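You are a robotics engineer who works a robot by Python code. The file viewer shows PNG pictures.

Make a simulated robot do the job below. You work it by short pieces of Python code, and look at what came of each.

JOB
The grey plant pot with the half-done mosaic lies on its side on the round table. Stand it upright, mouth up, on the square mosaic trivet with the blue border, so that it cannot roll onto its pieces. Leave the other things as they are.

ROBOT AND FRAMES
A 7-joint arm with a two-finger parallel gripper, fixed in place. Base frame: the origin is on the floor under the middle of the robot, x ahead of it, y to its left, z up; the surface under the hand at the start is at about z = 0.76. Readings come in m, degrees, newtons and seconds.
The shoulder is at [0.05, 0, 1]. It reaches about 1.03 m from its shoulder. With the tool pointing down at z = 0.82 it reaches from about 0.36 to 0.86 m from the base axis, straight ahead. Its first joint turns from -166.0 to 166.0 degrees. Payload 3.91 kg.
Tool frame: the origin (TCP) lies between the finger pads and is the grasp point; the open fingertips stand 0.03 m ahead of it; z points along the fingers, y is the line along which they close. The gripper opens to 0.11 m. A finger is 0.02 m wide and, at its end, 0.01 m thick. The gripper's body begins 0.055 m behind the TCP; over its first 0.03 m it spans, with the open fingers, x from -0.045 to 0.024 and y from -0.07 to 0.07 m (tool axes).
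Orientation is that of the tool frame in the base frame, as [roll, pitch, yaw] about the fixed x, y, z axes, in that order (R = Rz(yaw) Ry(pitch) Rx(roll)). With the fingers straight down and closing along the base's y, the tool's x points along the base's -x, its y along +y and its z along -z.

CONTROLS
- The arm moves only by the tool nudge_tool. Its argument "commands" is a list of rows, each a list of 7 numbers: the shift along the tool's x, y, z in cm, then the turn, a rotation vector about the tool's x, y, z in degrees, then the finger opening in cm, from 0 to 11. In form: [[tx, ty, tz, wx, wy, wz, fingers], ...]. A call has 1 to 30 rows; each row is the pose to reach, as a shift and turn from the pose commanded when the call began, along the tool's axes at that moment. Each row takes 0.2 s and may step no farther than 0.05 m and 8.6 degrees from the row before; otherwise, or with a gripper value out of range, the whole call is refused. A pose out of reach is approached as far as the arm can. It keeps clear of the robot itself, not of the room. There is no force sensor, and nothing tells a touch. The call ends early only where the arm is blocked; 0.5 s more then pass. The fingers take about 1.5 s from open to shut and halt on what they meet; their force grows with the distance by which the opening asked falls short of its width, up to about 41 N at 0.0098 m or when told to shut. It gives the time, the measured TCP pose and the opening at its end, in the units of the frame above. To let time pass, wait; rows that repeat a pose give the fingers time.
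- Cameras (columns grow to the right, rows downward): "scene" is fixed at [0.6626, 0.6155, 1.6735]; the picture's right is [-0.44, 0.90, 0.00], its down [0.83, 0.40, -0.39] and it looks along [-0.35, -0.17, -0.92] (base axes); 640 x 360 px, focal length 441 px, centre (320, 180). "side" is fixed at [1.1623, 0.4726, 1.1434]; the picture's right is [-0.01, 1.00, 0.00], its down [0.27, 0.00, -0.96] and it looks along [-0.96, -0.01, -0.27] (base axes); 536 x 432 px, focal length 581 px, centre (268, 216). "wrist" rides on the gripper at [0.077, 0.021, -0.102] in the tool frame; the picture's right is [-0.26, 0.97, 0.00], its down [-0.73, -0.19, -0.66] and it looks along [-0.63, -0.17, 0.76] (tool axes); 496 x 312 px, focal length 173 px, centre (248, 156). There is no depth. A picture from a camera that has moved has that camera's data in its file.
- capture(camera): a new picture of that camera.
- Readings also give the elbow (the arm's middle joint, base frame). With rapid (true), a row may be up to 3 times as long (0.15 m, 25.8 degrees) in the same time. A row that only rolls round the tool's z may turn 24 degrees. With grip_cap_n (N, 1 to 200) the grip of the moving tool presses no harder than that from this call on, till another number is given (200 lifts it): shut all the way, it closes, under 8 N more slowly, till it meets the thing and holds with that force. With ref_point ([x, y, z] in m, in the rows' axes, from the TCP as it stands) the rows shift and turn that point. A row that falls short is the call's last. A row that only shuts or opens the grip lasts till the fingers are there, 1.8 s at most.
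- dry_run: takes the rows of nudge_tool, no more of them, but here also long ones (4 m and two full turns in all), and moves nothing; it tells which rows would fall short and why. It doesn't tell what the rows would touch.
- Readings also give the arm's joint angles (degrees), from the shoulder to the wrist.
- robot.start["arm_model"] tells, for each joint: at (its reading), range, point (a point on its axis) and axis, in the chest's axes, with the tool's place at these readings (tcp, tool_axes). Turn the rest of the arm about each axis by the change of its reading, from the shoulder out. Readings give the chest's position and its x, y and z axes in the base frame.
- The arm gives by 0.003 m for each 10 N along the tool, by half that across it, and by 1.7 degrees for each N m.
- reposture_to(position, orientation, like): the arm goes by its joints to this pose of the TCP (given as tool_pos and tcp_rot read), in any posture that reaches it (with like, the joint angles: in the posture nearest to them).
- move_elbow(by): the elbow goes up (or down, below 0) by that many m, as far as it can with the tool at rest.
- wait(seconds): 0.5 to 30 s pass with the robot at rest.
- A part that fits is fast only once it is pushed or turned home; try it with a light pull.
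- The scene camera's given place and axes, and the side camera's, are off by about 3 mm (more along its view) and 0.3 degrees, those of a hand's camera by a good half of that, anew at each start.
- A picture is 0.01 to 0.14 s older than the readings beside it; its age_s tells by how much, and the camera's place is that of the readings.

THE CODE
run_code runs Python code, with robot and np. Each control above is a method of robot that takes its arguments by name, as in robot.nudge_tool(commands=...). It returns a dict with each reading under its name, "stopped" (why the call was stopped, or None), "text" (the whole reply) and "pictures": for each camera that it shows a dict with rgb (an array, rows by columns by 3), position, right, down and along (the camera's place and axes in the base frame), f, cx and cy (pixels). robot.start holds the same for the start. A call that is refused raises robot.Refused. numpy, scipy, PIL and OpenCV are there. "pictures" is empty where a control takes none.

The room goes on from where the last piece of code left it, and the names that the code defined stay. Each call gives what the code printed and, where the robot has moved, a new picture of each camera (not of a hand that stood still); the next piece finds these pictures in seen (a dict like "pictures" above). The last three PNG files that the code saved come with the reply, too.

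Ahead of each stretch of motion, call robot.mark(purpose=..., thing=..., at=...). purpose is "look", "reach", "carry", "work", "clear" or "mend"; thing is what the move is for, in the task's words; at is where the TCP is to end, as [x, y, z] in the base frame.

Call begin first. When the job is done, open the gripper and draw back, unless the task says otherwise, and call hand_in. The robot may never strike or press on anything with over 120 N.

Request:
begin()

```text
The code runs in /workdir/runs/start0.
t: 0.0
tool_pos: [0.1511, 0.46, 1.0415]
tcp_rot: [-179.9, 0.0, -179.9]
opening: 0.1098
joint angles: [-77.7, 8.5, -0.1, 111.1, 0.0, 60.4, 77.6]
elbow: [0.0724, 0.099, 1.4087]
chest position: [0.0, -0.0005, 1.0002]
chest axes: [[1.0, 0.0, 0.0], [0.0, 1.0, -0.0001], [0.0, 0.0001, 1.0]]
at 0 s; pictures: scene, wrist, side
```

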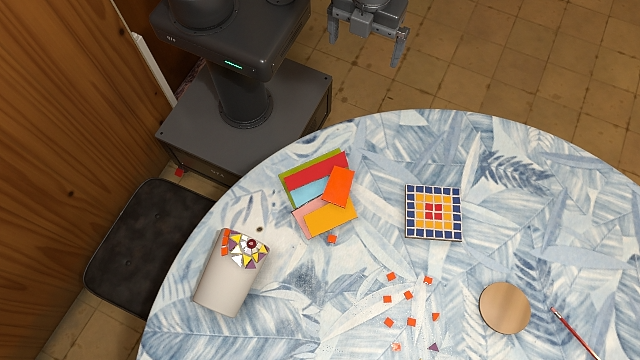

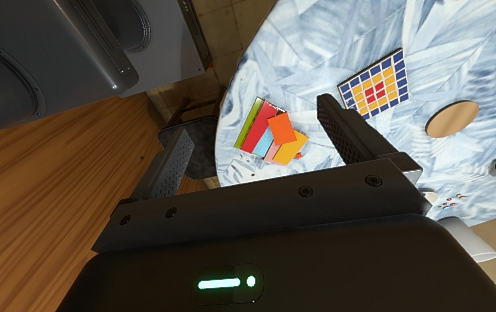

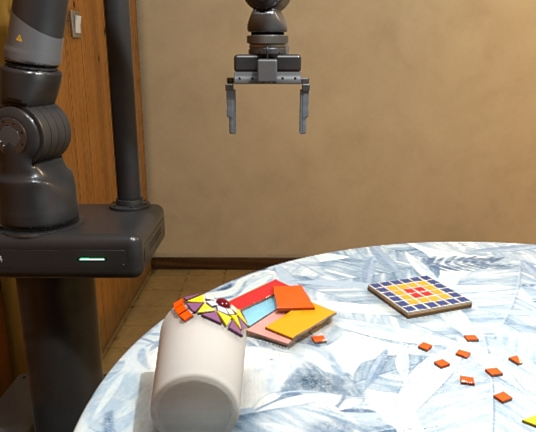

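```python
from PIL import Image
import json
print(robot.start.keys())
for k,v in robot.start.items():
    if k!='pictures': print(k,v)
P=robot.start['pictures']
for k,v in P.items():
    print(k,{a:b for a,b in v.items() if a!='rgb'})
def crop(img,box,s,name):
    im=Image.fromarray(img).crop(box); im=im.resize((im.width*s,im.height*s),Image.LANCZOS); im.save(name)
crop(P['scene']['rgb'],(170,200,300,330),8,'a.png')
crop(P['side']['rgb'],(120,270,280,432),6,'b.png')
crop(P['scene']['rgb'],(370,160,500,270),8,'c.png')
```

```text
dict_keys(['stopped', 'text', 't', 'tool_pos', 'tcp_rot', 'opening', 'joint angles', 'elbow', 'chest position', 'chest axes', 'pictures', 'arm_model'])
stopped None
text t: 0.0
tool_pos: [0.1511, 0.46, 1.0415]
tcp_rot: [-179.9, 0.0, -179.9]
opening: 0.1098
joint angles: [-77.7, 8.5, -0.1, 111.1, 0.0, 60.4, 77.6]
elbow: [0.0724, 0.099, 1.4087]
chest position: [0.0, -0.0005, 1.0002]
chest axes: [[1.0, 0.0, 0.0], [0.0, 1.0, -0.0001], [0.0, 0.0001, 1.0]]
t 0.0
tool_pos [0.1511, 0.46, 1.0415]
tcp_rot [-179.9, 0.0, -179.9]
opening 0.1098
joint angles [-77.7, 8.5, -0.1, 111.1, 0.0, 60.4, 77.6]
elbow [0.0724, 0.099, 1.4087]
chest position [0.0, -0.0005, 1.0002]
chest axes [[1.0, 0.0, 0.0], [0.0, 1.0, -0.0001], [0.0, 0.0001, 1.0]]
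arm_model {'at': [-77.74, 8.54, -0.11, 111.06, 0.02, 60.4, 77.62], 'range': [[-164.0, 164.0], [-84.0, 118.0], [-147.0, 147.0], [2.0, 147.0], [-164.0, 164.0], [-115.0, 115.0], [-172.0, 172.0]], 'point': [[0.05, -0.0001, -0.1798], [0.05, -0.0001, 0.0002], [0.0539, 0.0182, 0.1248], [0.0716, 0.0991, 0.4097], [0.0997, 0.2269, 0.3809], [0.1504, 0.4579, 0.2466], [0.1504, 0.4579, 0.1766]], 'axis': [[0.0, 0.0001, -1.0], [-0.9772, 0.2123, 0.0], [0.0315, 0.1451, 0.9889], [-0.9768, 0.2142, -0.0003], [0.1864, 0.8493, -0.4939], [-0.9767, 0.2144, 0.0], [0.0001, 0.0, -1.0]], 'slides': [False, False, False, False, False, False, False], 'tcp': [0.1504, 0.4579, 0.0416], 'tool_axes': [[-1.0, 0.0, -0.0001], [0.0, 1.0, 0.0], [0.0001, 0.0, -1.0]]}
scene {'position': array([0.6626, 0.6155, 1.6735]), 'right': array([-0.4354,  0.9002,  0.    ]), 'down': array([ 0.8301,  0.4015, -0.3868]), 'along': array([-0.3482, -0.1684, -0.9222]), 'f': 441.2, 'cx': 320.0, 'cy': 180.0, 'age_s': 0.063}
wrist {'position': array([0.0721, 0.4785, 1.1438]), 'right': array([2.580e-01, 9.662e-01, 1.000e-04]), 'down': array([ 0.7296, -0.1948,  0.6556]), 'along': array([ 0.6334, -0.1691, -0.7551]), 'f': 172.9, 'cx': 248.0, 'cy': 156.0, 'age_s': 0.042}
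side {'position': array([1.1623, 0.4726, 1.1434]), 'right': array([-0.0132,  0.9999,  0.    ]), 'down': array([ 0.2669,  0.0035, -0.9637]), 'along': array([-0.9636, -0.0127, -0.2669]), 'f': 580.7, 'cx': 268.0, 'cy': 216.0, 'age_s': 0.111}
at 0 s; pictures: a.png, b.png, c.png
```

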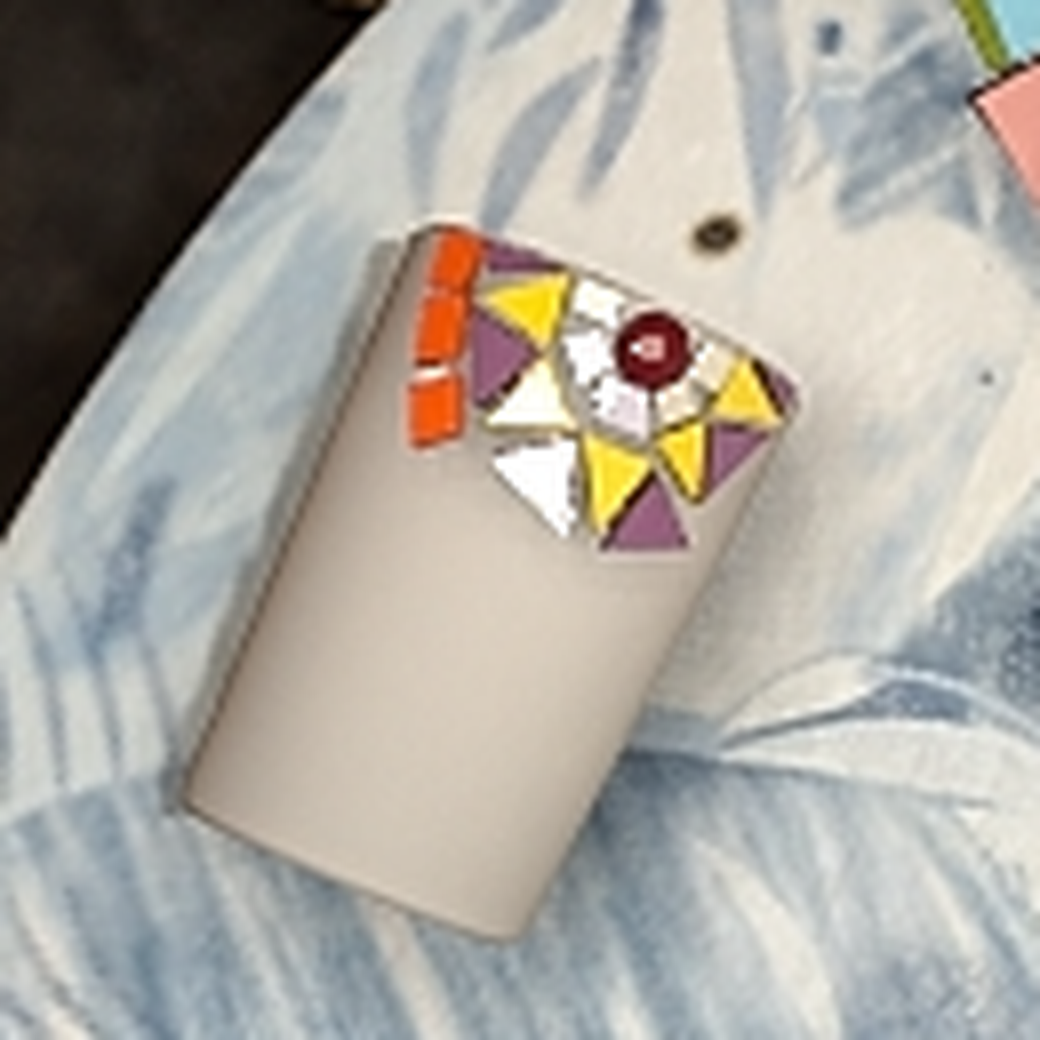

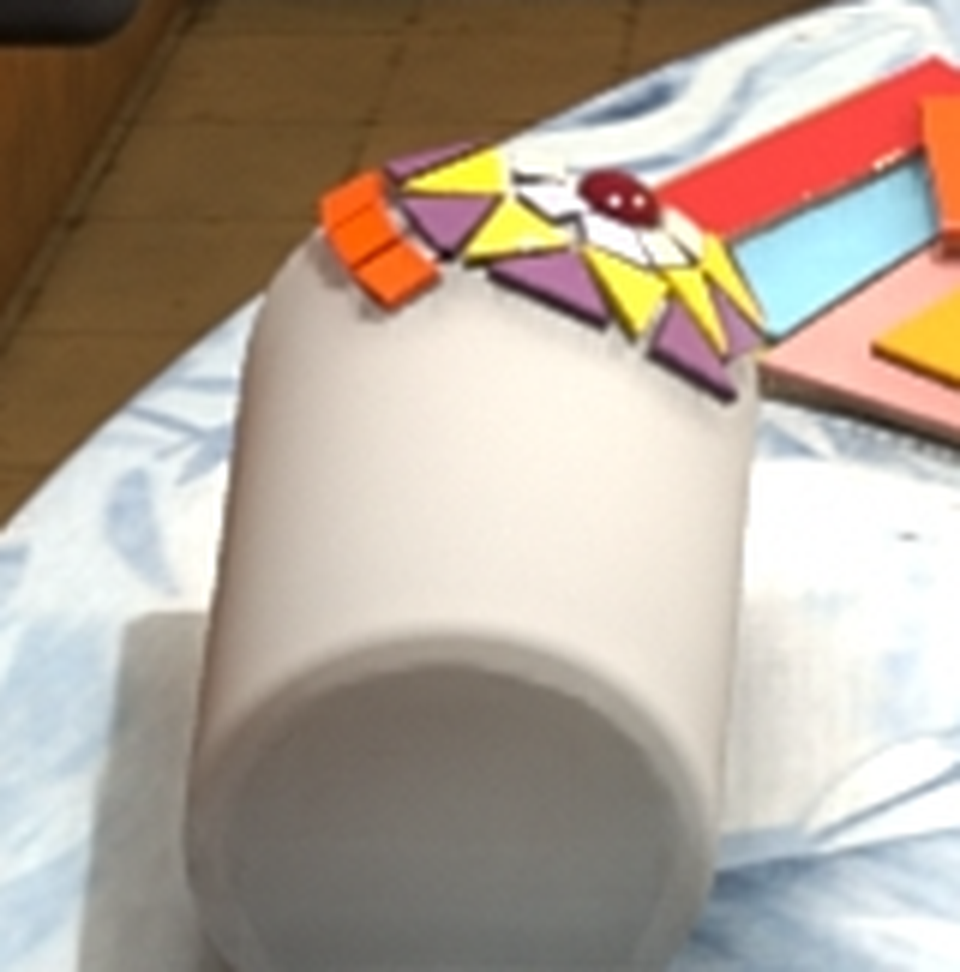

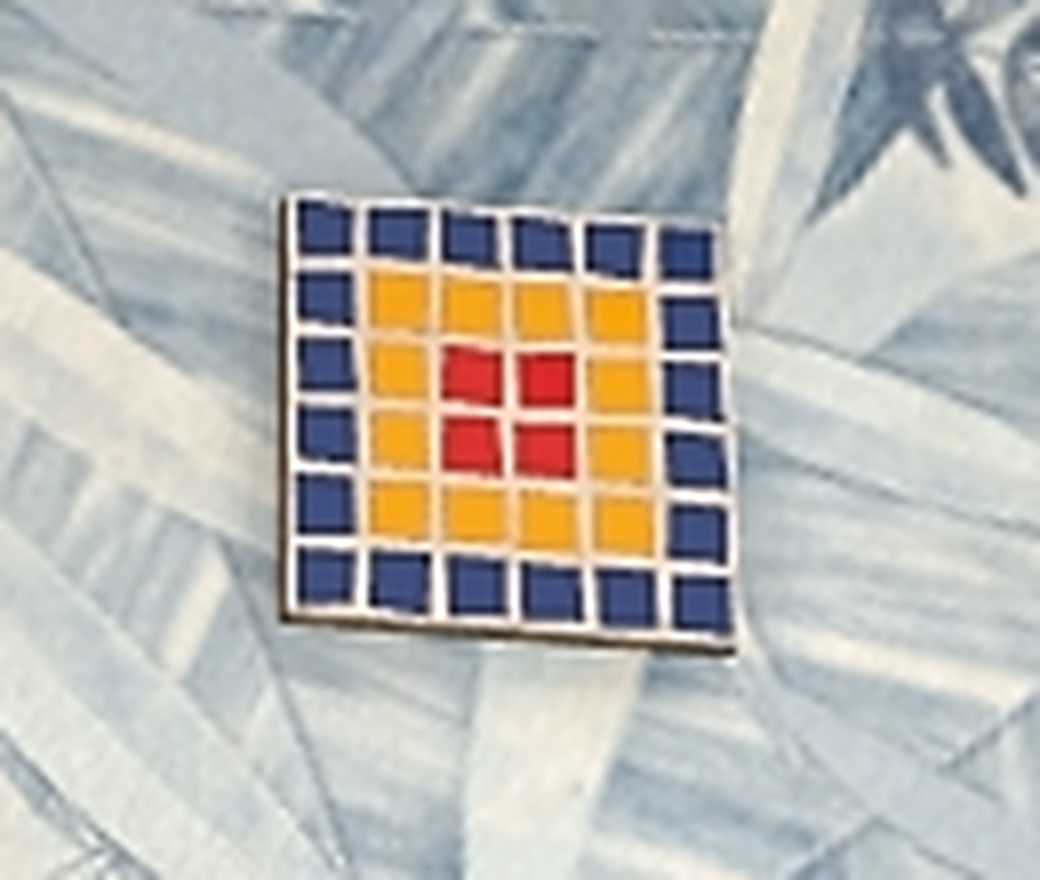

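```python
def ray(c,u,v):
    d=c['along']+c['right']*(u-c['cx'])/c['f']+c['down']*(v-c['cy'])/c['f']
    return np.array(c['position']),d/np.linalg.norm(d)
def onz(c,u,v,z):
    o,d=ray(c,u,v); return o+d*(z-o[2])/d[2]
def proj(c,p):
    p=np.asarray(p)-c['position']; z=p@c['along']
    return np.stack([c['cx']+c['f']*(p@c['right'])/z,c['cy']+c['f']*(p@c['down'])/z],-1)
def tri(obs):
    A=np.zeros((3,3));b=np.zeros(3)
    for c,u,v in obs:
        o,d=ray(c,u,v);M=np.eye(3)-np.outer(d,d);A+=M;b+=M@o
    p=np.linalg.solve(A,b)
    return p,[ (proj(c,p)-[u,v]).round(1) for c,u,v in obs]
S=P['scene'];D=P['side'];W=P['wrist']
imgs=[robot.capture(camera='side') for i in range(4)]
print(imgs[0].keys())
avg=np.mean([i['pictures']['side']['rgb'] for i in imgs],0)
x=np.clip((avg-70)*255/110,0,255).astype(np.uint8)
crop(x,(135,350,255,432),8,'a.png')
crop(D['rgb'],(350,260,536,420),6,'b.png')
crop(W['rgb'],(200,0,496,230),4,'c.png')
print('red gem',tri([(S,170+653/8,200+348/8),(D,120+620/6,270+198/6)]))
```

```text
dict_keys(['stopped', 'text', 'taken', 'pictures'])
red gem (array([0.5288038 , 0.40967247, 0.86146703]), [array([0.9, 0.5]), array([-1.5, -0.4])])
at 0 s; pictures: a.png, b.png, c.png
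```

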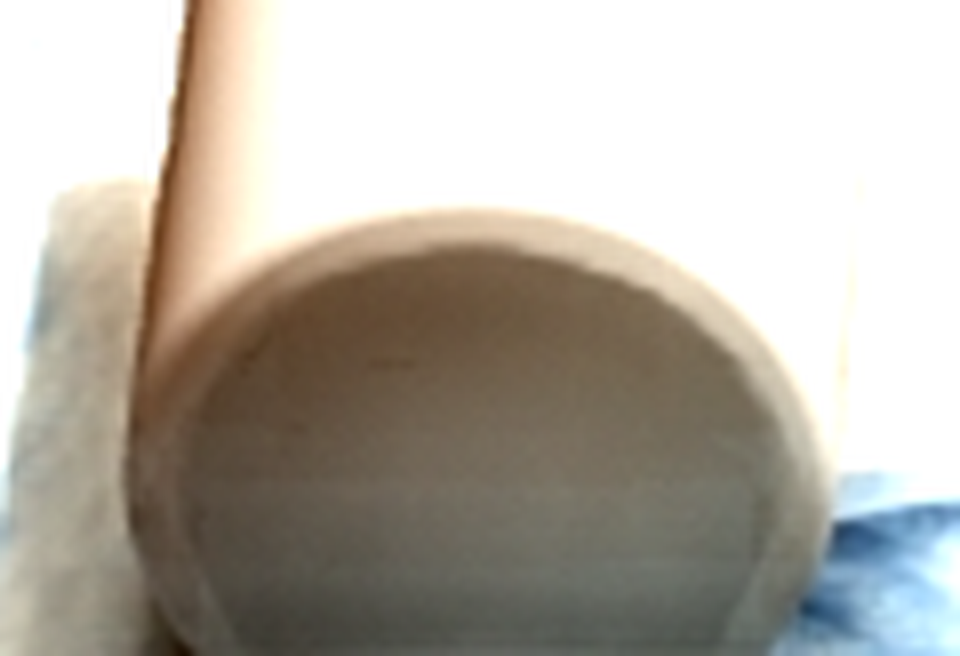

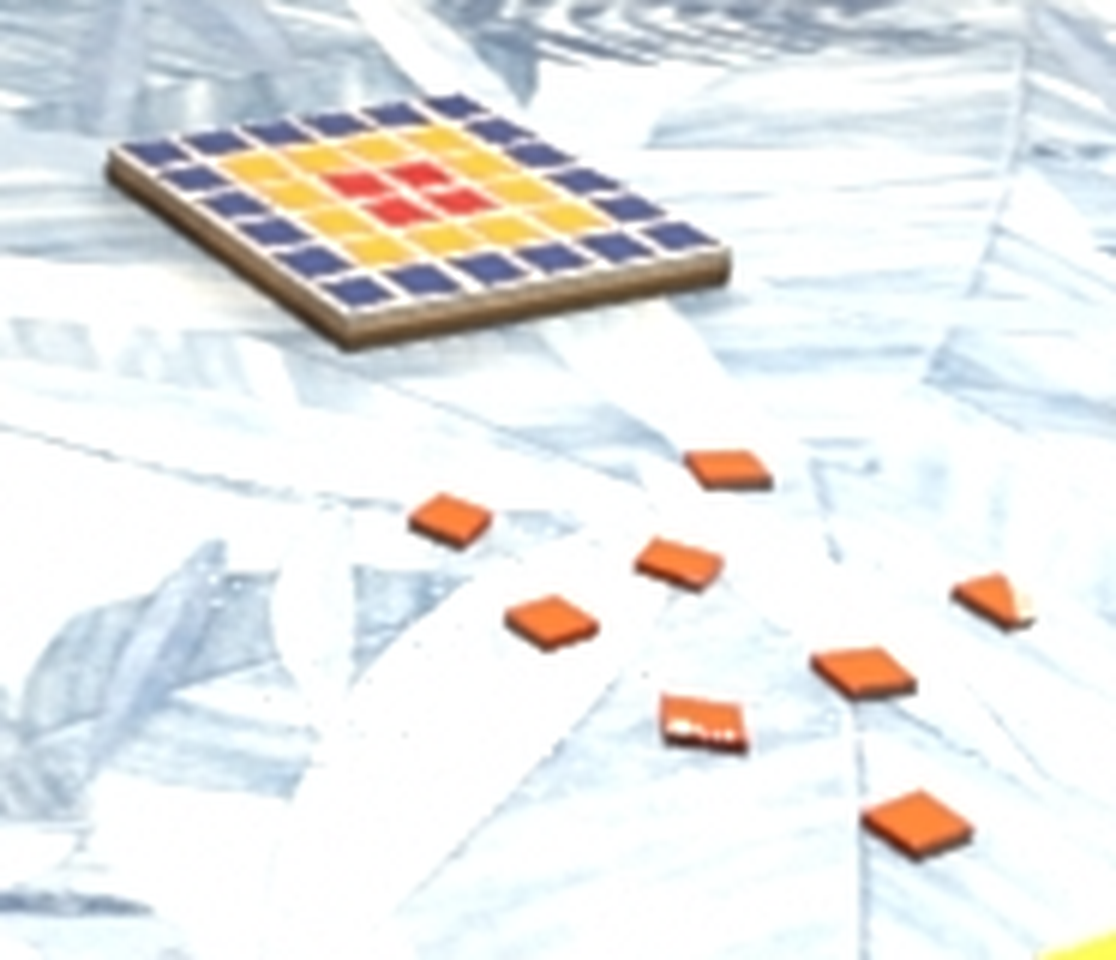

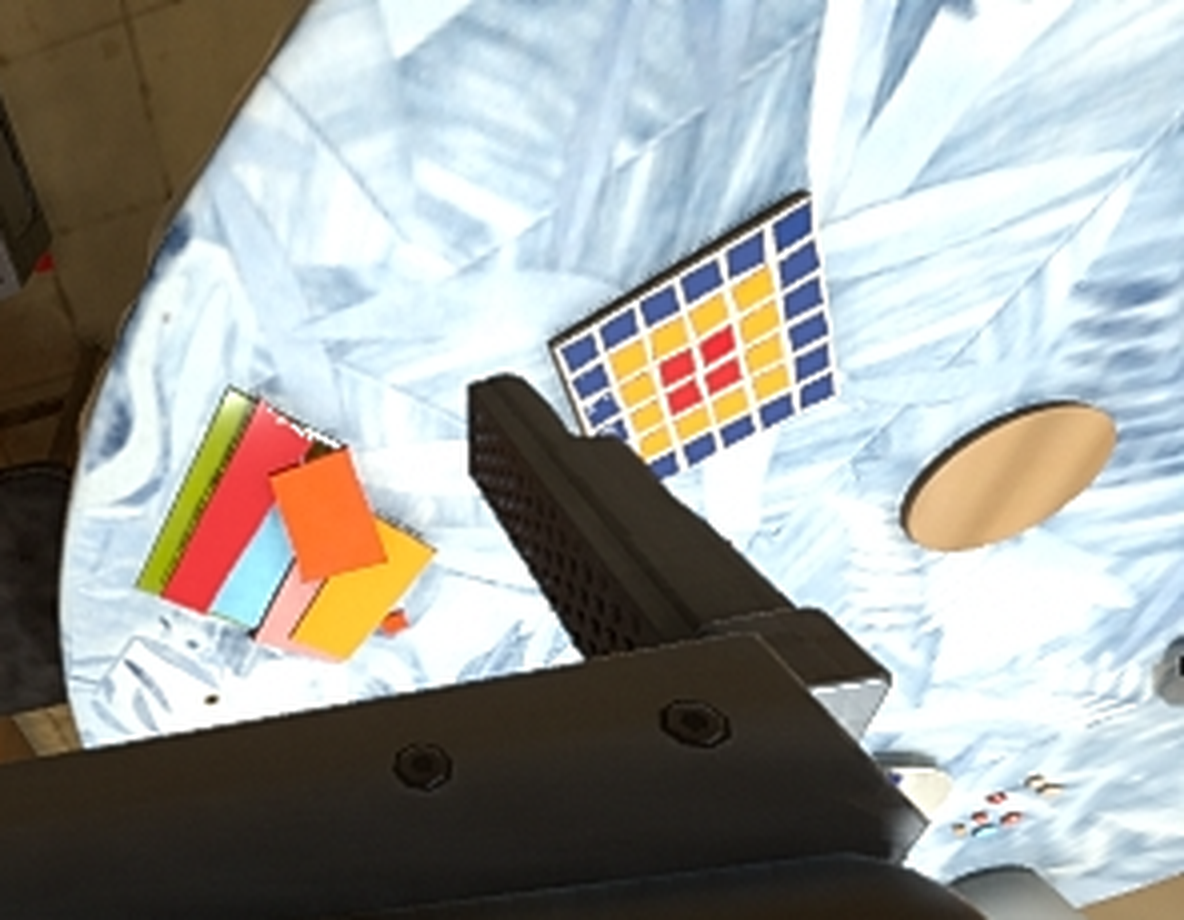

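```python
def s_(x,y): return (S,370+x/8-0.0,160+y/8)
def d_(x,y): return (D,350+x/6,260+y/6)
def w_(x,y): return (W,200+x/4,y/4)
print('centre',tri([s_(511,414),d_(408,193),w_(700,371)]))
print('centre SD',tri([s_(511,414),d_(408,193)]))
print('centre SW',tri([s_(511,414),w_(700,371)]))
print('c1',tri([s_(291,197),d_(110,150),w_(553,345)]))
print('c2',tri([s_(722,222),d_(462,91),w_(812,197)]))
print('c3',tri([s_(738,645),d_(729,248),w_(836,398)]))
print('c4',tri([s_(289,614),d_(348,318)]))
for a,b in [((392,276.5),(450,518)),((428,280.5),(728,466)),((408.5,295.5),(680,561)),((387.5,299.5),(551,619)),((411.5,322.5),(864,669)),((389,322.5),(703,718))]:
    print(tri([(S,*a),d_(*b)]))
crop(S['rgb'],(360,255,460,360),9,'a.png')
```

```text
centre (array([0.28081641, 0.70539462, 0.77142278]), [array([ 0.9, -0.1]), array([ 0.1, -0. ]), array([-1.1,  0.5])])
centre SD (array([0.28249677, 0.70419537, 0.77220698]), [array([0.2, 0.2]), array([-0.4, -0.1])])
centre SW (array([0.28083159, 0.70544845, 0.77140476]), [array([ 1. , -0.1]), array([-1.1,  0.5])])
c1 (array([0.24691514, 0.6291885 , 0.76933479]), [array([ 1., -0.]), array([-0.4,  0.2]), array([-0.7,  0.5])])
c2 (array([0.20473768, 0.73837005, 0.77231542]), [array([0.8, 0.4]), array([-0.3, -0.5]), array([-1.1,  0.3])])
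c3 (array([0.31582249, 0.78080347, 0.77182967]), [array([0.8, 0.1]), array([ 0.1, -0.4]), array([-1.2,  0.3])])
c4 (array([0.35976743, 0.67101669, 0.77116037]), [array([0.3, 0.3]), array([-0.5, -0.1])])
(array([0.44770129, 0.67580225, 0.76286502]), [array([0.1, 0.1]), array([-0.2, -0. ])])
(array([0.42367481, 0.74544468, 0.76394046]), [array([0.3, 0.3]), array([-0.6, -0.1])])
(array([0.46893193, 0.72042968, 0.76412219]), [array([0.3, 0.3]), array([-0.6, -0.1])])
(array([0.49458746, 0.68524284, 0.76425058]), [array([0.2, 0.2]), array([-0.5, -0.1])])
(array([0.51487849, 0.74438005, 0.76467806]), [array([0.2, 0.2]), array([-0.4, -0.1])])
(array([0.53423064, 0.70478866, 0.76472034]), [array([0.3, 0.3]), array([-0.6, -0.1])])
at 0 s; pictures: a.png
```

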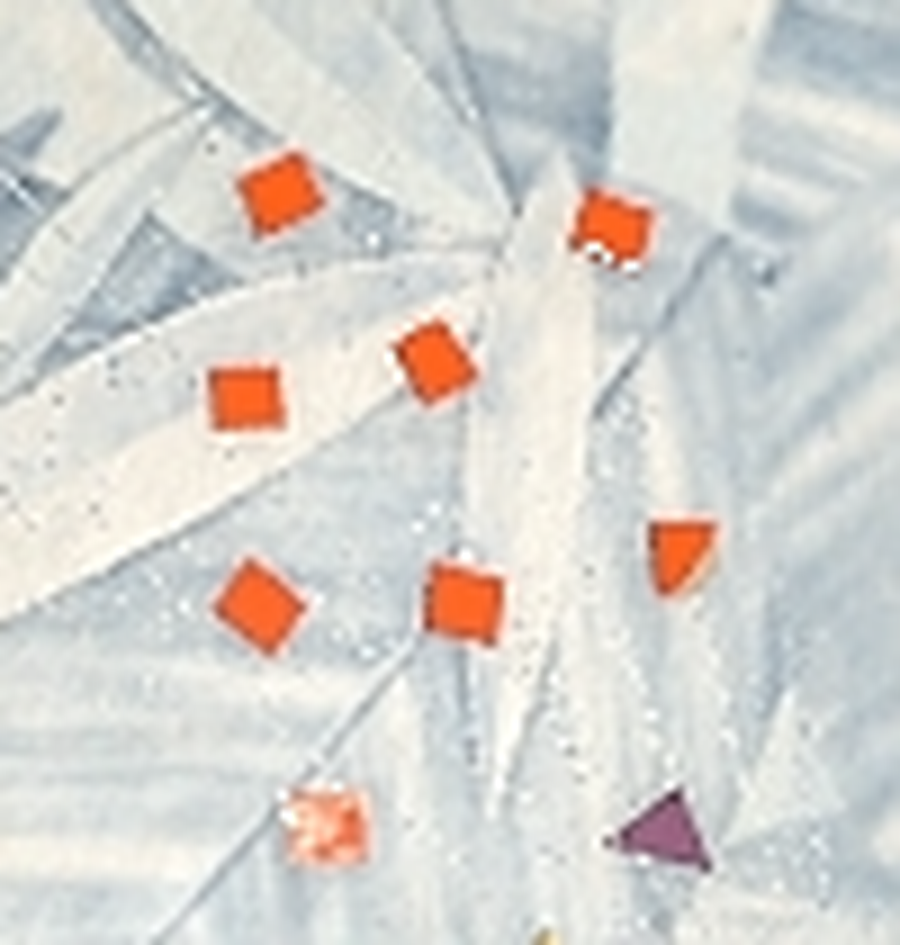

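```python
from scipy.optimize import least_squares
from scipy.spatial import ConvexHull
from PIL import ImageDraw
sp=np.array([(405,245),(370,345),(300,520),(240,660),(186,795),(250,840),(350,892),(460,935),(520,935),(570,830),(640,700),(720,550),(798,405),(740,350),(600,280),(480,232)])/8+[170,200]
dp=np.array([(262,300),(240,400),(222,550),(200,720),(187,850),(205,940),(690,940),(716,840),(730,680),(745,520),(757,400)])/6+[120,270]
def rings(q,n=120):
    x,y,yaw,L,r1,r2,zt=q
    a=np.arcsin((r1-r2)/np.hypot(L,r1-r2))
    ax=np.array([np.cos(yaw)*np.cos(a),np.sin(yaw)*np.cos(a),-np.sin(a)])
    u=np.array([-np.sin(yaw),np.cos(yaw),0]);w=np.cross(ax,u)
    c1=np.array([x,y,zt+r1*np.cos(a)]);c2=c1+ax*L
    t=np.linspace(0,2*np.pi,n,endpoint=False)[:,None]
    return c1+r1*(np.cos(t)*u+np.sin(t)*w),c2+r2*(np.cos(t)*u+np.sin(t)*w),c1,c2,ax
def hd(c,pts,obs):
    h=ConvexHull(proj(c,pts)); return (obs@h.equations[:,:2].T+h.equations[:,2]).max(1)
rimtop=np.array([(450,632),(300,685),(600,680)])/6+[120,270]
def res(q):
    q=np.r_[q,0.761]
    a,b,*_=rings(q);p=np.vstack([a,b])
    return np.r_[hd(S,p,sp),hd(D,p,dp),0.5*hd(D,b,rimtop)]
r=least_squares(res,[0.51,0.40,0,0.14,0.048,0.044],x_scale=[.01,.01,.1,.01,.01,.01])
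print(r.x,r.fun.round(1));q=np.r_[r.x,.761]
a,b,c1,c2,ax=rings(q);print(c1,c2,ax,np.degrees(q[2]))
def over(c,box,s,curves,name):
    im=Image.fromarray(c['rgb']).crop(box); im=im.resize((im.width*s,im.height*s),Image.LANCZOS);d=ImageDraw.Draw(im)
    for cv in curves:
        p=(proj(c,cv)-box[:2])*s
        d.line([tuple(x) for x in p]+[tuple(p[0])],fill=(0,255,0),width=1)
    im.save(name)
over(S,(170,200,300,330),8,[a,b],'a.png');over(D,(120,270,280,432),6,[a,b],'b.png')
```

```text
[0.51742168 0.38408899 0.06406338 0.14686585 0.05222727 0.04277778] [ 1.9  1.2  1.1  1.4  1.3 -0.8  0.1 -0.1 -1.5 -2.  -1.7 -1.5 -1.2 -0.3
  0.   0.5 -0.9 -1.  -0.9 -0.5 -0.7  0.1  0.7  1.1  0.9  0.8  0.9  0.2
 -1.  -0.2]
[0.51742168 0.38408899 0.8131195 ] [0.66368381 0.39347187 0.8036895 ] [ 0.9958894   0.06388747 -0.06420824] 3.670561489085305
at 0 s; pictures: a.png, b.png
```

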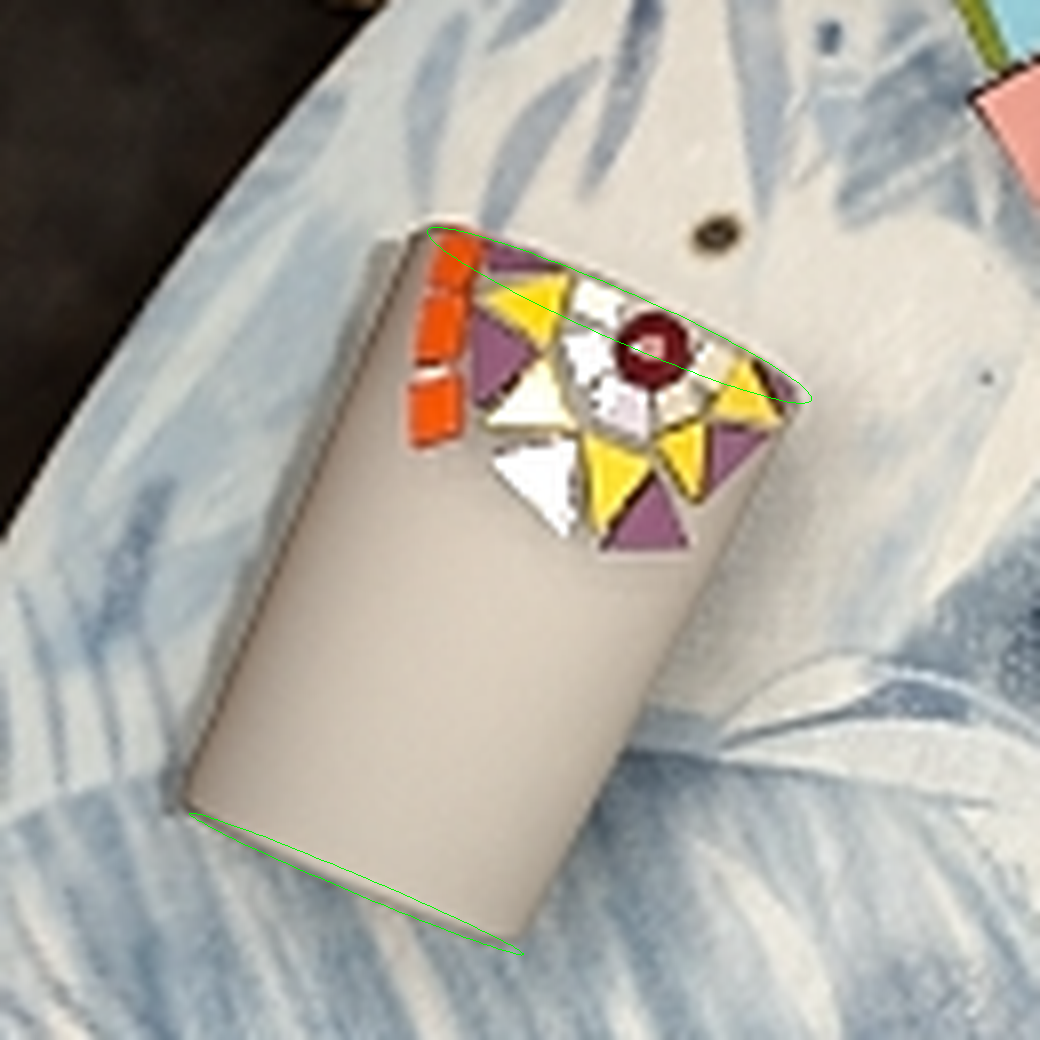

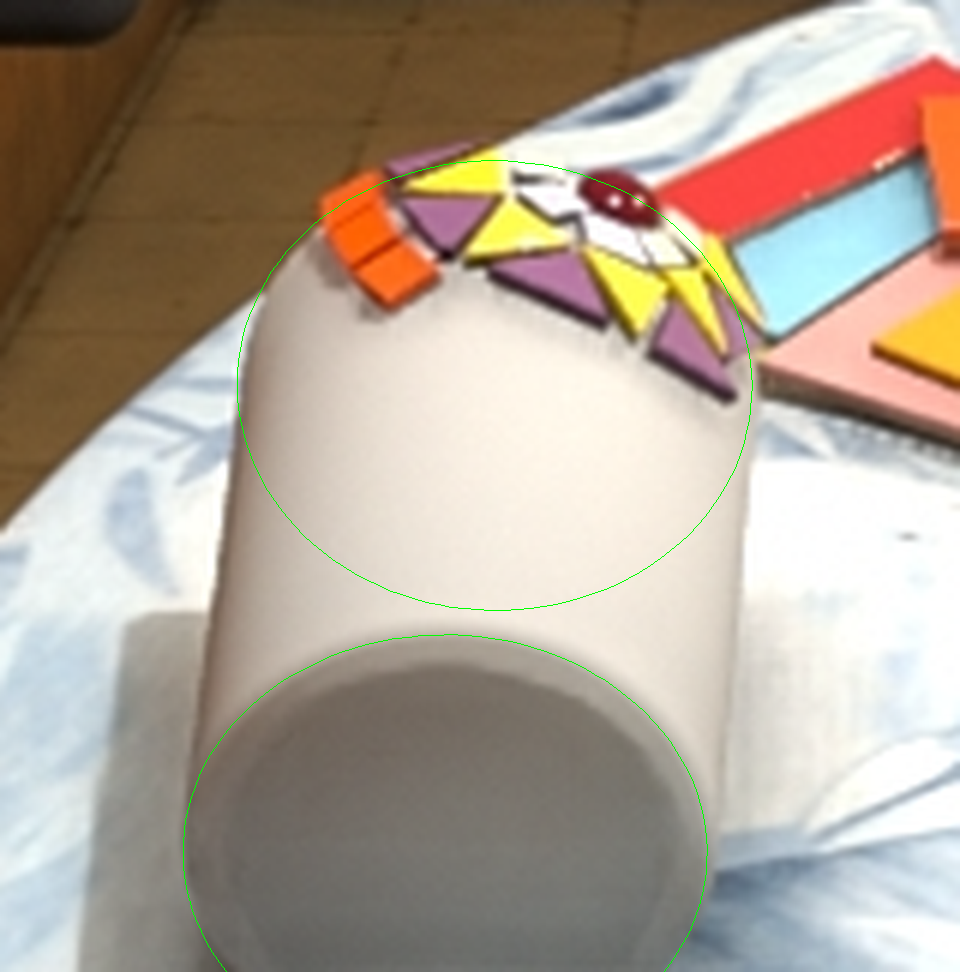

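```python
from scipy.spatial.transform import Rotation as Rot, Slerp
def RR(r): return Rot.from_euler('xyz',r['tcp_rot'],degrees=True)
def rows_from(p0,R0,poses):
    out=[]
    for p,R,g in poses:
        out.append([*(R0.inv().apply(np.array(p)-p0)*100),*(R0.inv()*R).as_rotvec(degrees=True),g])
    return [[float(round(v,4)) for v in r] for r in out]
def frame(z,y):
    z=z/np.linalg.norm(z);y=y-z*(y@z);y/=np.linalg.norm(y);return Rot.from_matrix(np.c_[np.cross(y,z),y,z])
TH=np.radians(11);AHEAD=0.014;HG=0.070
def grasp(c2,ax):
    u=np.cross([0,0,1],ax);u/=np.linalg.norm(u);n=np.cross(u,ax)
    z=n*np.cos(TH)+ax*np.sin(TH)
    return c2-ax*HG-z*AHEAD,frame(z,u)
def place(psi,ctr=np.array([0.282,0.705,0.771])):
    h=np.array([np.cos(np.radians(psi)),np.sin(np.radians(psi)),0]);axd=np.array([0,0,-1.])
    z=h*np.cos(TH)+axd*np.sin(TH);u=np.cross(axd,h)
    return ctr-axd*HG-z*AHEAD,frame(z,u)
pg,Rg=grasp(c2,ax);print(pg,Rg.as_matrix().round(3))
p0=np.array(robot.start['tool_pos']);R0=RR(robot.start)
for psi in (150,135,120,105,90):
    pp,Rp=place(psi)
    print(psi,pp,(Rg.inv()*Rp).magnitude()*57.3,Rp.as_matrix()[:,0].round(2))
    poses=[(pg+[-.04,0,.11],Rg,11),(pg,Rg,11),(pg+[0,0,.08],Rg,11),(pp+[0,0,.05],Rp,11),(pp,Rp,11),(pp-Rp.apply([0,0,.11])+[0,0,.03],Rp,11)]
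    r=robot.dry_run(commands=rows_from(p0,R0,poses));print(r['text'])
```

```text
[0.5921918  0.38888558 0.82207003] [[-0.99  -0.064  0.127]
 [-0.063  0.998  0.008]
 [-0.127  0.    -0.992]]
150 [0.2939016  0.69812861 0.84367133] 91.44260474227829 [-0.17  0.1   0.98]
every row is in reach
135 [0.29171761 0.69528239 0.84367133] 96.6973259566056 [-0.13  0.13  0.98]
every row is in reach
120 [0.28887139 0.6930984  0.84367133] 103.41603426439238 [-0.1   0.17  0.98]
every row is in reach
105 [0.28555689 0.69172549 0.84367133] 111.31513691901253 [-0.05  0.18  0.98]
every row is in reach
90 [0.282      0.69125722 0.84367133] 120.13866973094373 [-0.    0.19  0.98]
every row is in reach
at 0 s; pictures: scene, wrist, side
```

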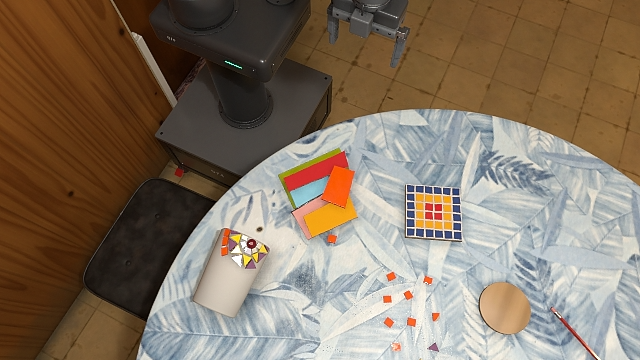

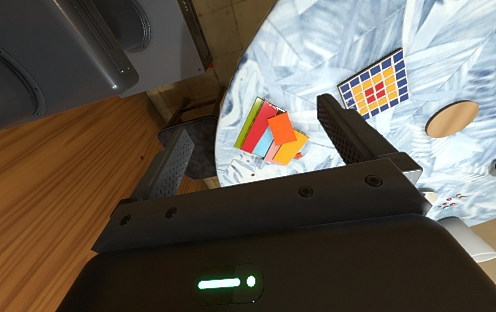

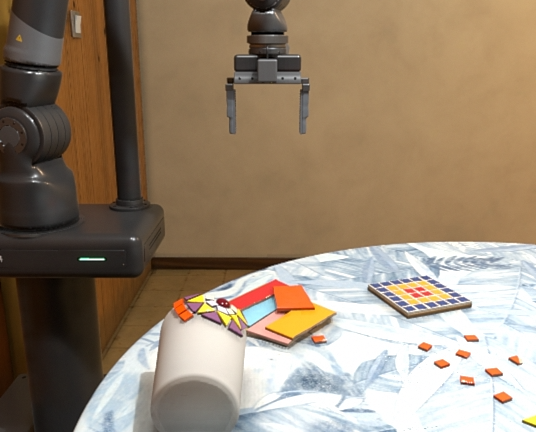

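```python
AM=robot.start['arm_model'];CH=np.array(robot.start['chest position'])
def fk(qd):
    R=Rot.identity();t=np.zeros(3);pts=[];axs=[]
    for i in range(7):
        a=np.array(AM['axis'][i]);a/=np.linalg.norm(a);p=np.array(AM['point'][i])
        pts.append(R.apply(p)+t+CH);axs.append(R.apply(a))
        Ri=Rot.from_rotvec(a*np.radians(qd[i]-AM['at'][i]))
        t=t+R.apply(p-Ri.apply(p));R=R*Ri
    return R.apply(AM['tcp'])+t+CH,R*Rot.from_matrix(np.array(AM['tool_axes']).T),np.array(pts),np.array(axs)
def ik(qd,p,R):
    qd=np.array(qd,float)
    for it in range(30):
        pc,Rc,pts,axs=fk(qd);e=np.r_[p-pc,(R*Rc.inv()).as_rotvec()]
        if np.abs(e).max()<1e-4:break
        J=np.r_[np.cross(axs,pc-pts).T,axs.T]
        qd+=np.degrees(J.T@np.linalg.solve(J@J.T+1e-4*np.eye(6),e))
    return qd
def lin(pa,Ra,pb,Rb,n):
    s=Slerp([0,1],Rot.concatenate([Ra,Rb]));return [(pa+(pb-pa)*t,s(t)) for t in np.linspace(0,1,n+1)[1:]]
qq=np.array(AM['at'])
for p,R in lin(p0,R0,pg+[0,0,.1],Rg,15)+lin(pg+[0,0,.1],Rg,pg,Rg,3): qq=ik(qq,p,R)
print(qq.round())
for psi in (150,135,120,105,90):
    pp,Rp=place(psi);q2=qq.copy();L=[]
    for p,R in lin(pg,Rg,pg+[0,0,.08],Rg,3)+lin(pg+[0,0,.08],Rg,pp+[0,0,.05],Rp,20)+lin(pp+[0,0,.05],Rp,pp,Rp,3): q2=ik(q2,p,R);L.append(q2)
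    L=np.array(L);print(psi,q2.round(),L.min(0).round(),L.max(0).round(),fk(q2)[2][[3,5]].round(2).tolist())
```

```text
[-43.  45.  -9.  88.   4.  41.  31.]
150 [-43.  70.  23.  63.  59.  75.  52.] [-43.  39. -10.  63.   3.  44.  31.] [-41.  70.  23.  87.  60.  78.  55.] [[0.34, 0.29, 1.11], [0.47, 0.6, 0.88]]
135 [-39.  65.  27.  79.  71.  59.  43.] [-43.  39. -10.  78.   3.  44.  31.] [-38.  65.  27.  87.  71.  68.  49.] [[0.35, 0.26, 1.15], [0.43, 0.55, 0.88]]
120 [-34.  62.  33.  91.  89.  45.  28.] [-43.  39. -10.  83.   3.  44.  28.] [-33.  62.  34.  93.  89.  60.  46.] [[0.36, 0.23, 1.17], [0.39, 0.52, 0.88]]
105 [-32.  61.  38. 100. 119.  39.   3.] [-43.  39. -10.  85.   3.  34.   3.] [-29.  61.  40. 102. 119.  54.  45.] [[0.36, 0.22, 1.18], [0.34, 0.5, 0.88]]
90 [-38.  57.  34. 106. 150.  47. -14.] [-43.  38. -10.  86.   3.  25. -14.] [-25.  57.  38. 108. 151.  51.  44.] [[0.33, 0.25, 1.2], [0.28, 0.49, 0.88]]
at 0 s; pictures: none, as the robot has not moved
```

```python
def bez(pts,t):
    pts=[np.array(p,float) for p in pts]
    while len(pts)>1: pts=[a*(1-t)+b*t for a,b in zip(pts[:-1],pts[1:])]
    return pts[0]
def ease(t): return 0.5-0.5*np.cos(np.pi*t)
def curve(pts,Ra,Rb,n,g,ra=0,rb=1):
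    s=Slerp([0,1],Rot.concatenate([Ra,Rb]));out=[]
    for t in np.linspace(0,1,n+1)[1:]:
        e=ease(t);out.append((bez(pts,e),s(np.clip((e-ra)/(rb-ra),0,1)),g))
    return out
def steps(p0,R0,poses):
    ps=[p0]+[p[0] for p in poses];Rs=[R0]+[p[1] for p in poses]
    return max(np.linalg.norm(b-a) for a,b in zip(ps,ps[1:])),max(np.degrees((a.inv()*b).magnitude()) for a,b in zip(Rs,Rs[1:]))
pv=np.array([0.535,0.387,0.94])
poses=curve([p0,[0.42,0.39,1.04],pv],R0,Rg,16,11)
print(steps(p0,R0,poses))
robot.mark(purpose='reach',thing='grey plant pot',at=[float(v) for v in pg])
r=robot.nudge_tool(commands=rows_from(p0,R0,poses));print(r['text'])
print(pv,Rg.as_euler('xyz',degrees=True))
W1=robot.capture(camera='wrist')['pictures']['wrist']
a,b,*_=rings(q)
over(W1,(130,40,370,240),5,[a,b],'a.png')
```

```text
(np.float64(0.0416690146407087), np.float64(0.7945540182615621))
t: 3.5
tool_pos: [0.5342, 0.3848, 0.9392]
tcp_rot: [179.8, 7.2, -176.2]
opening: 0.1098
joint angles: [-48.0, 30.9, -11.2, 94.8, 2.3, 48.7, 33.5]
elbow: [0.2224, 0.1806, 1.3396]
joints allow a turn about the tool's z of: [180.0, -250.0]
chest position: [0.0001, -0.0005, 1.0002]
chest axes: [[1.0, 0.0, -0.0001], [0.0, 1.0, -0.0001], [0.0001, 0.0001, 1.0]]
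[0.535 0.387 0.94 ] [ 180.            7.31860605 -176.32943851]
at 4 s; pictures: scene, wrist, side, a.png
```

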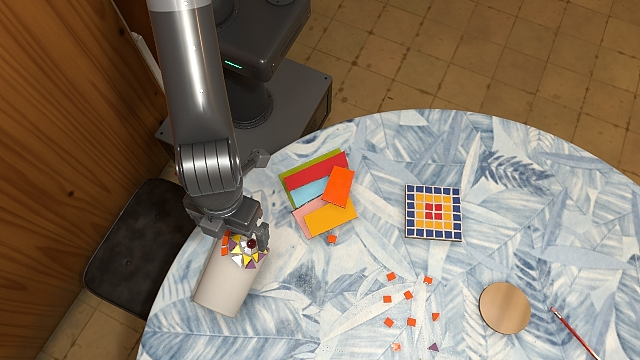

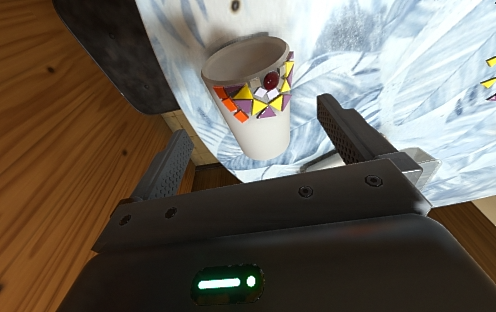

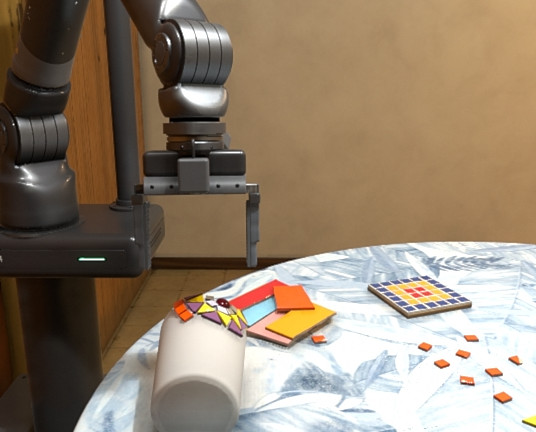

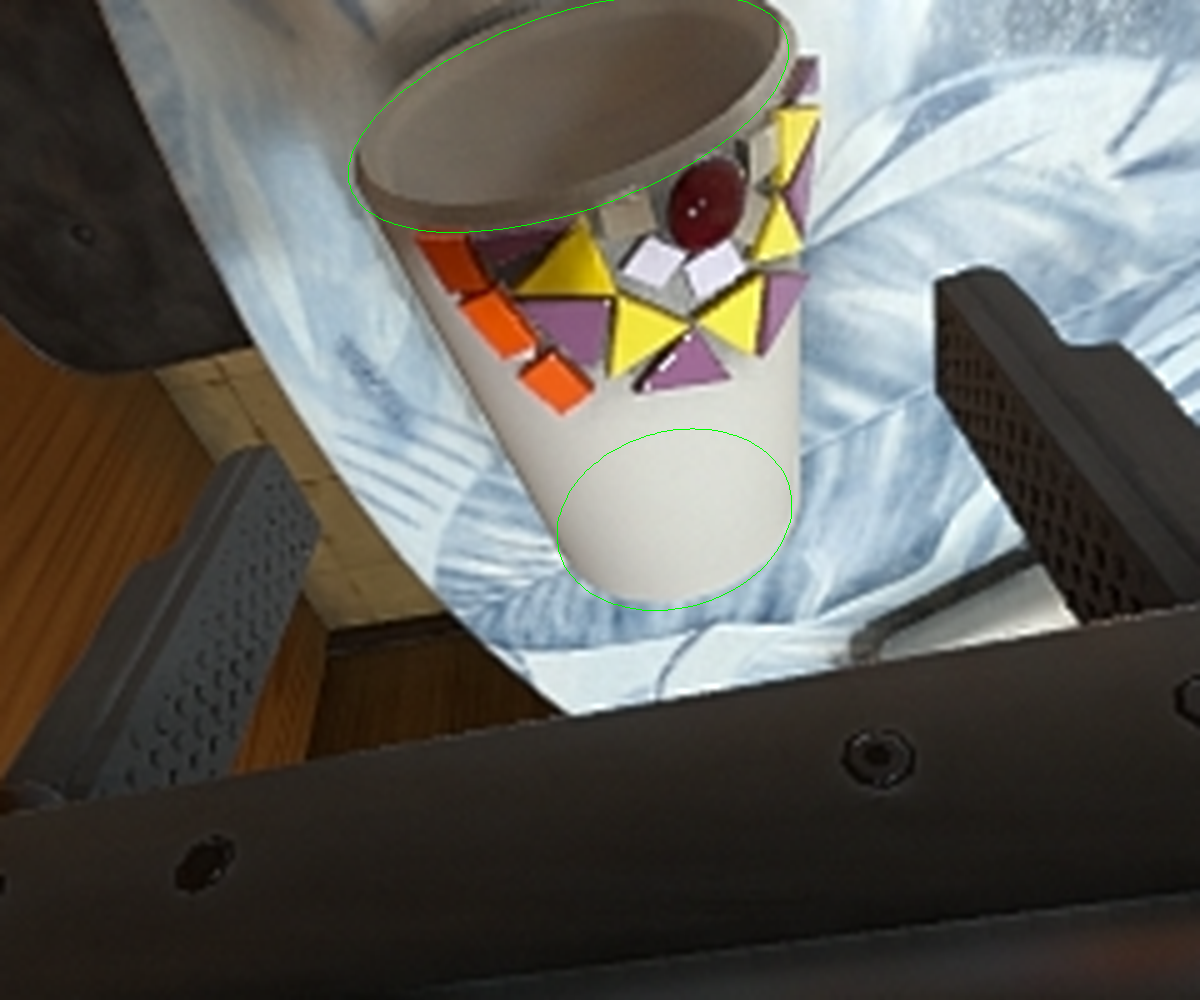

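```python
p1=np.array(r['tool_pos']);R1=RR(r)
print(R1.inv().apply(W1['position']-p1))
cur=[]
for s in (-1,1):
    cur.append(p1+R1.apply([[.01,s*.0549,.03],[-.01,s*.0549,.03],[-.01,s*.0549,-.05],[.01,s*.0549,-.05]]))
over(W1,(140,70,360,200),5,cur,'b.png')
crop(W1['rgb'],(185,20,315,170),8,'a.png')
D1=seen['side'] if 'seen' in dir() else None
D1=robot.capture(camera='side')['pictures']['side']
over(D1,(120,150,280,290),7,cur,'c.png')
```

```text
[ 0.0762262   0.01964874 -0.10118411]
at 4 s; pictures: b.png, a.png, c.png
```

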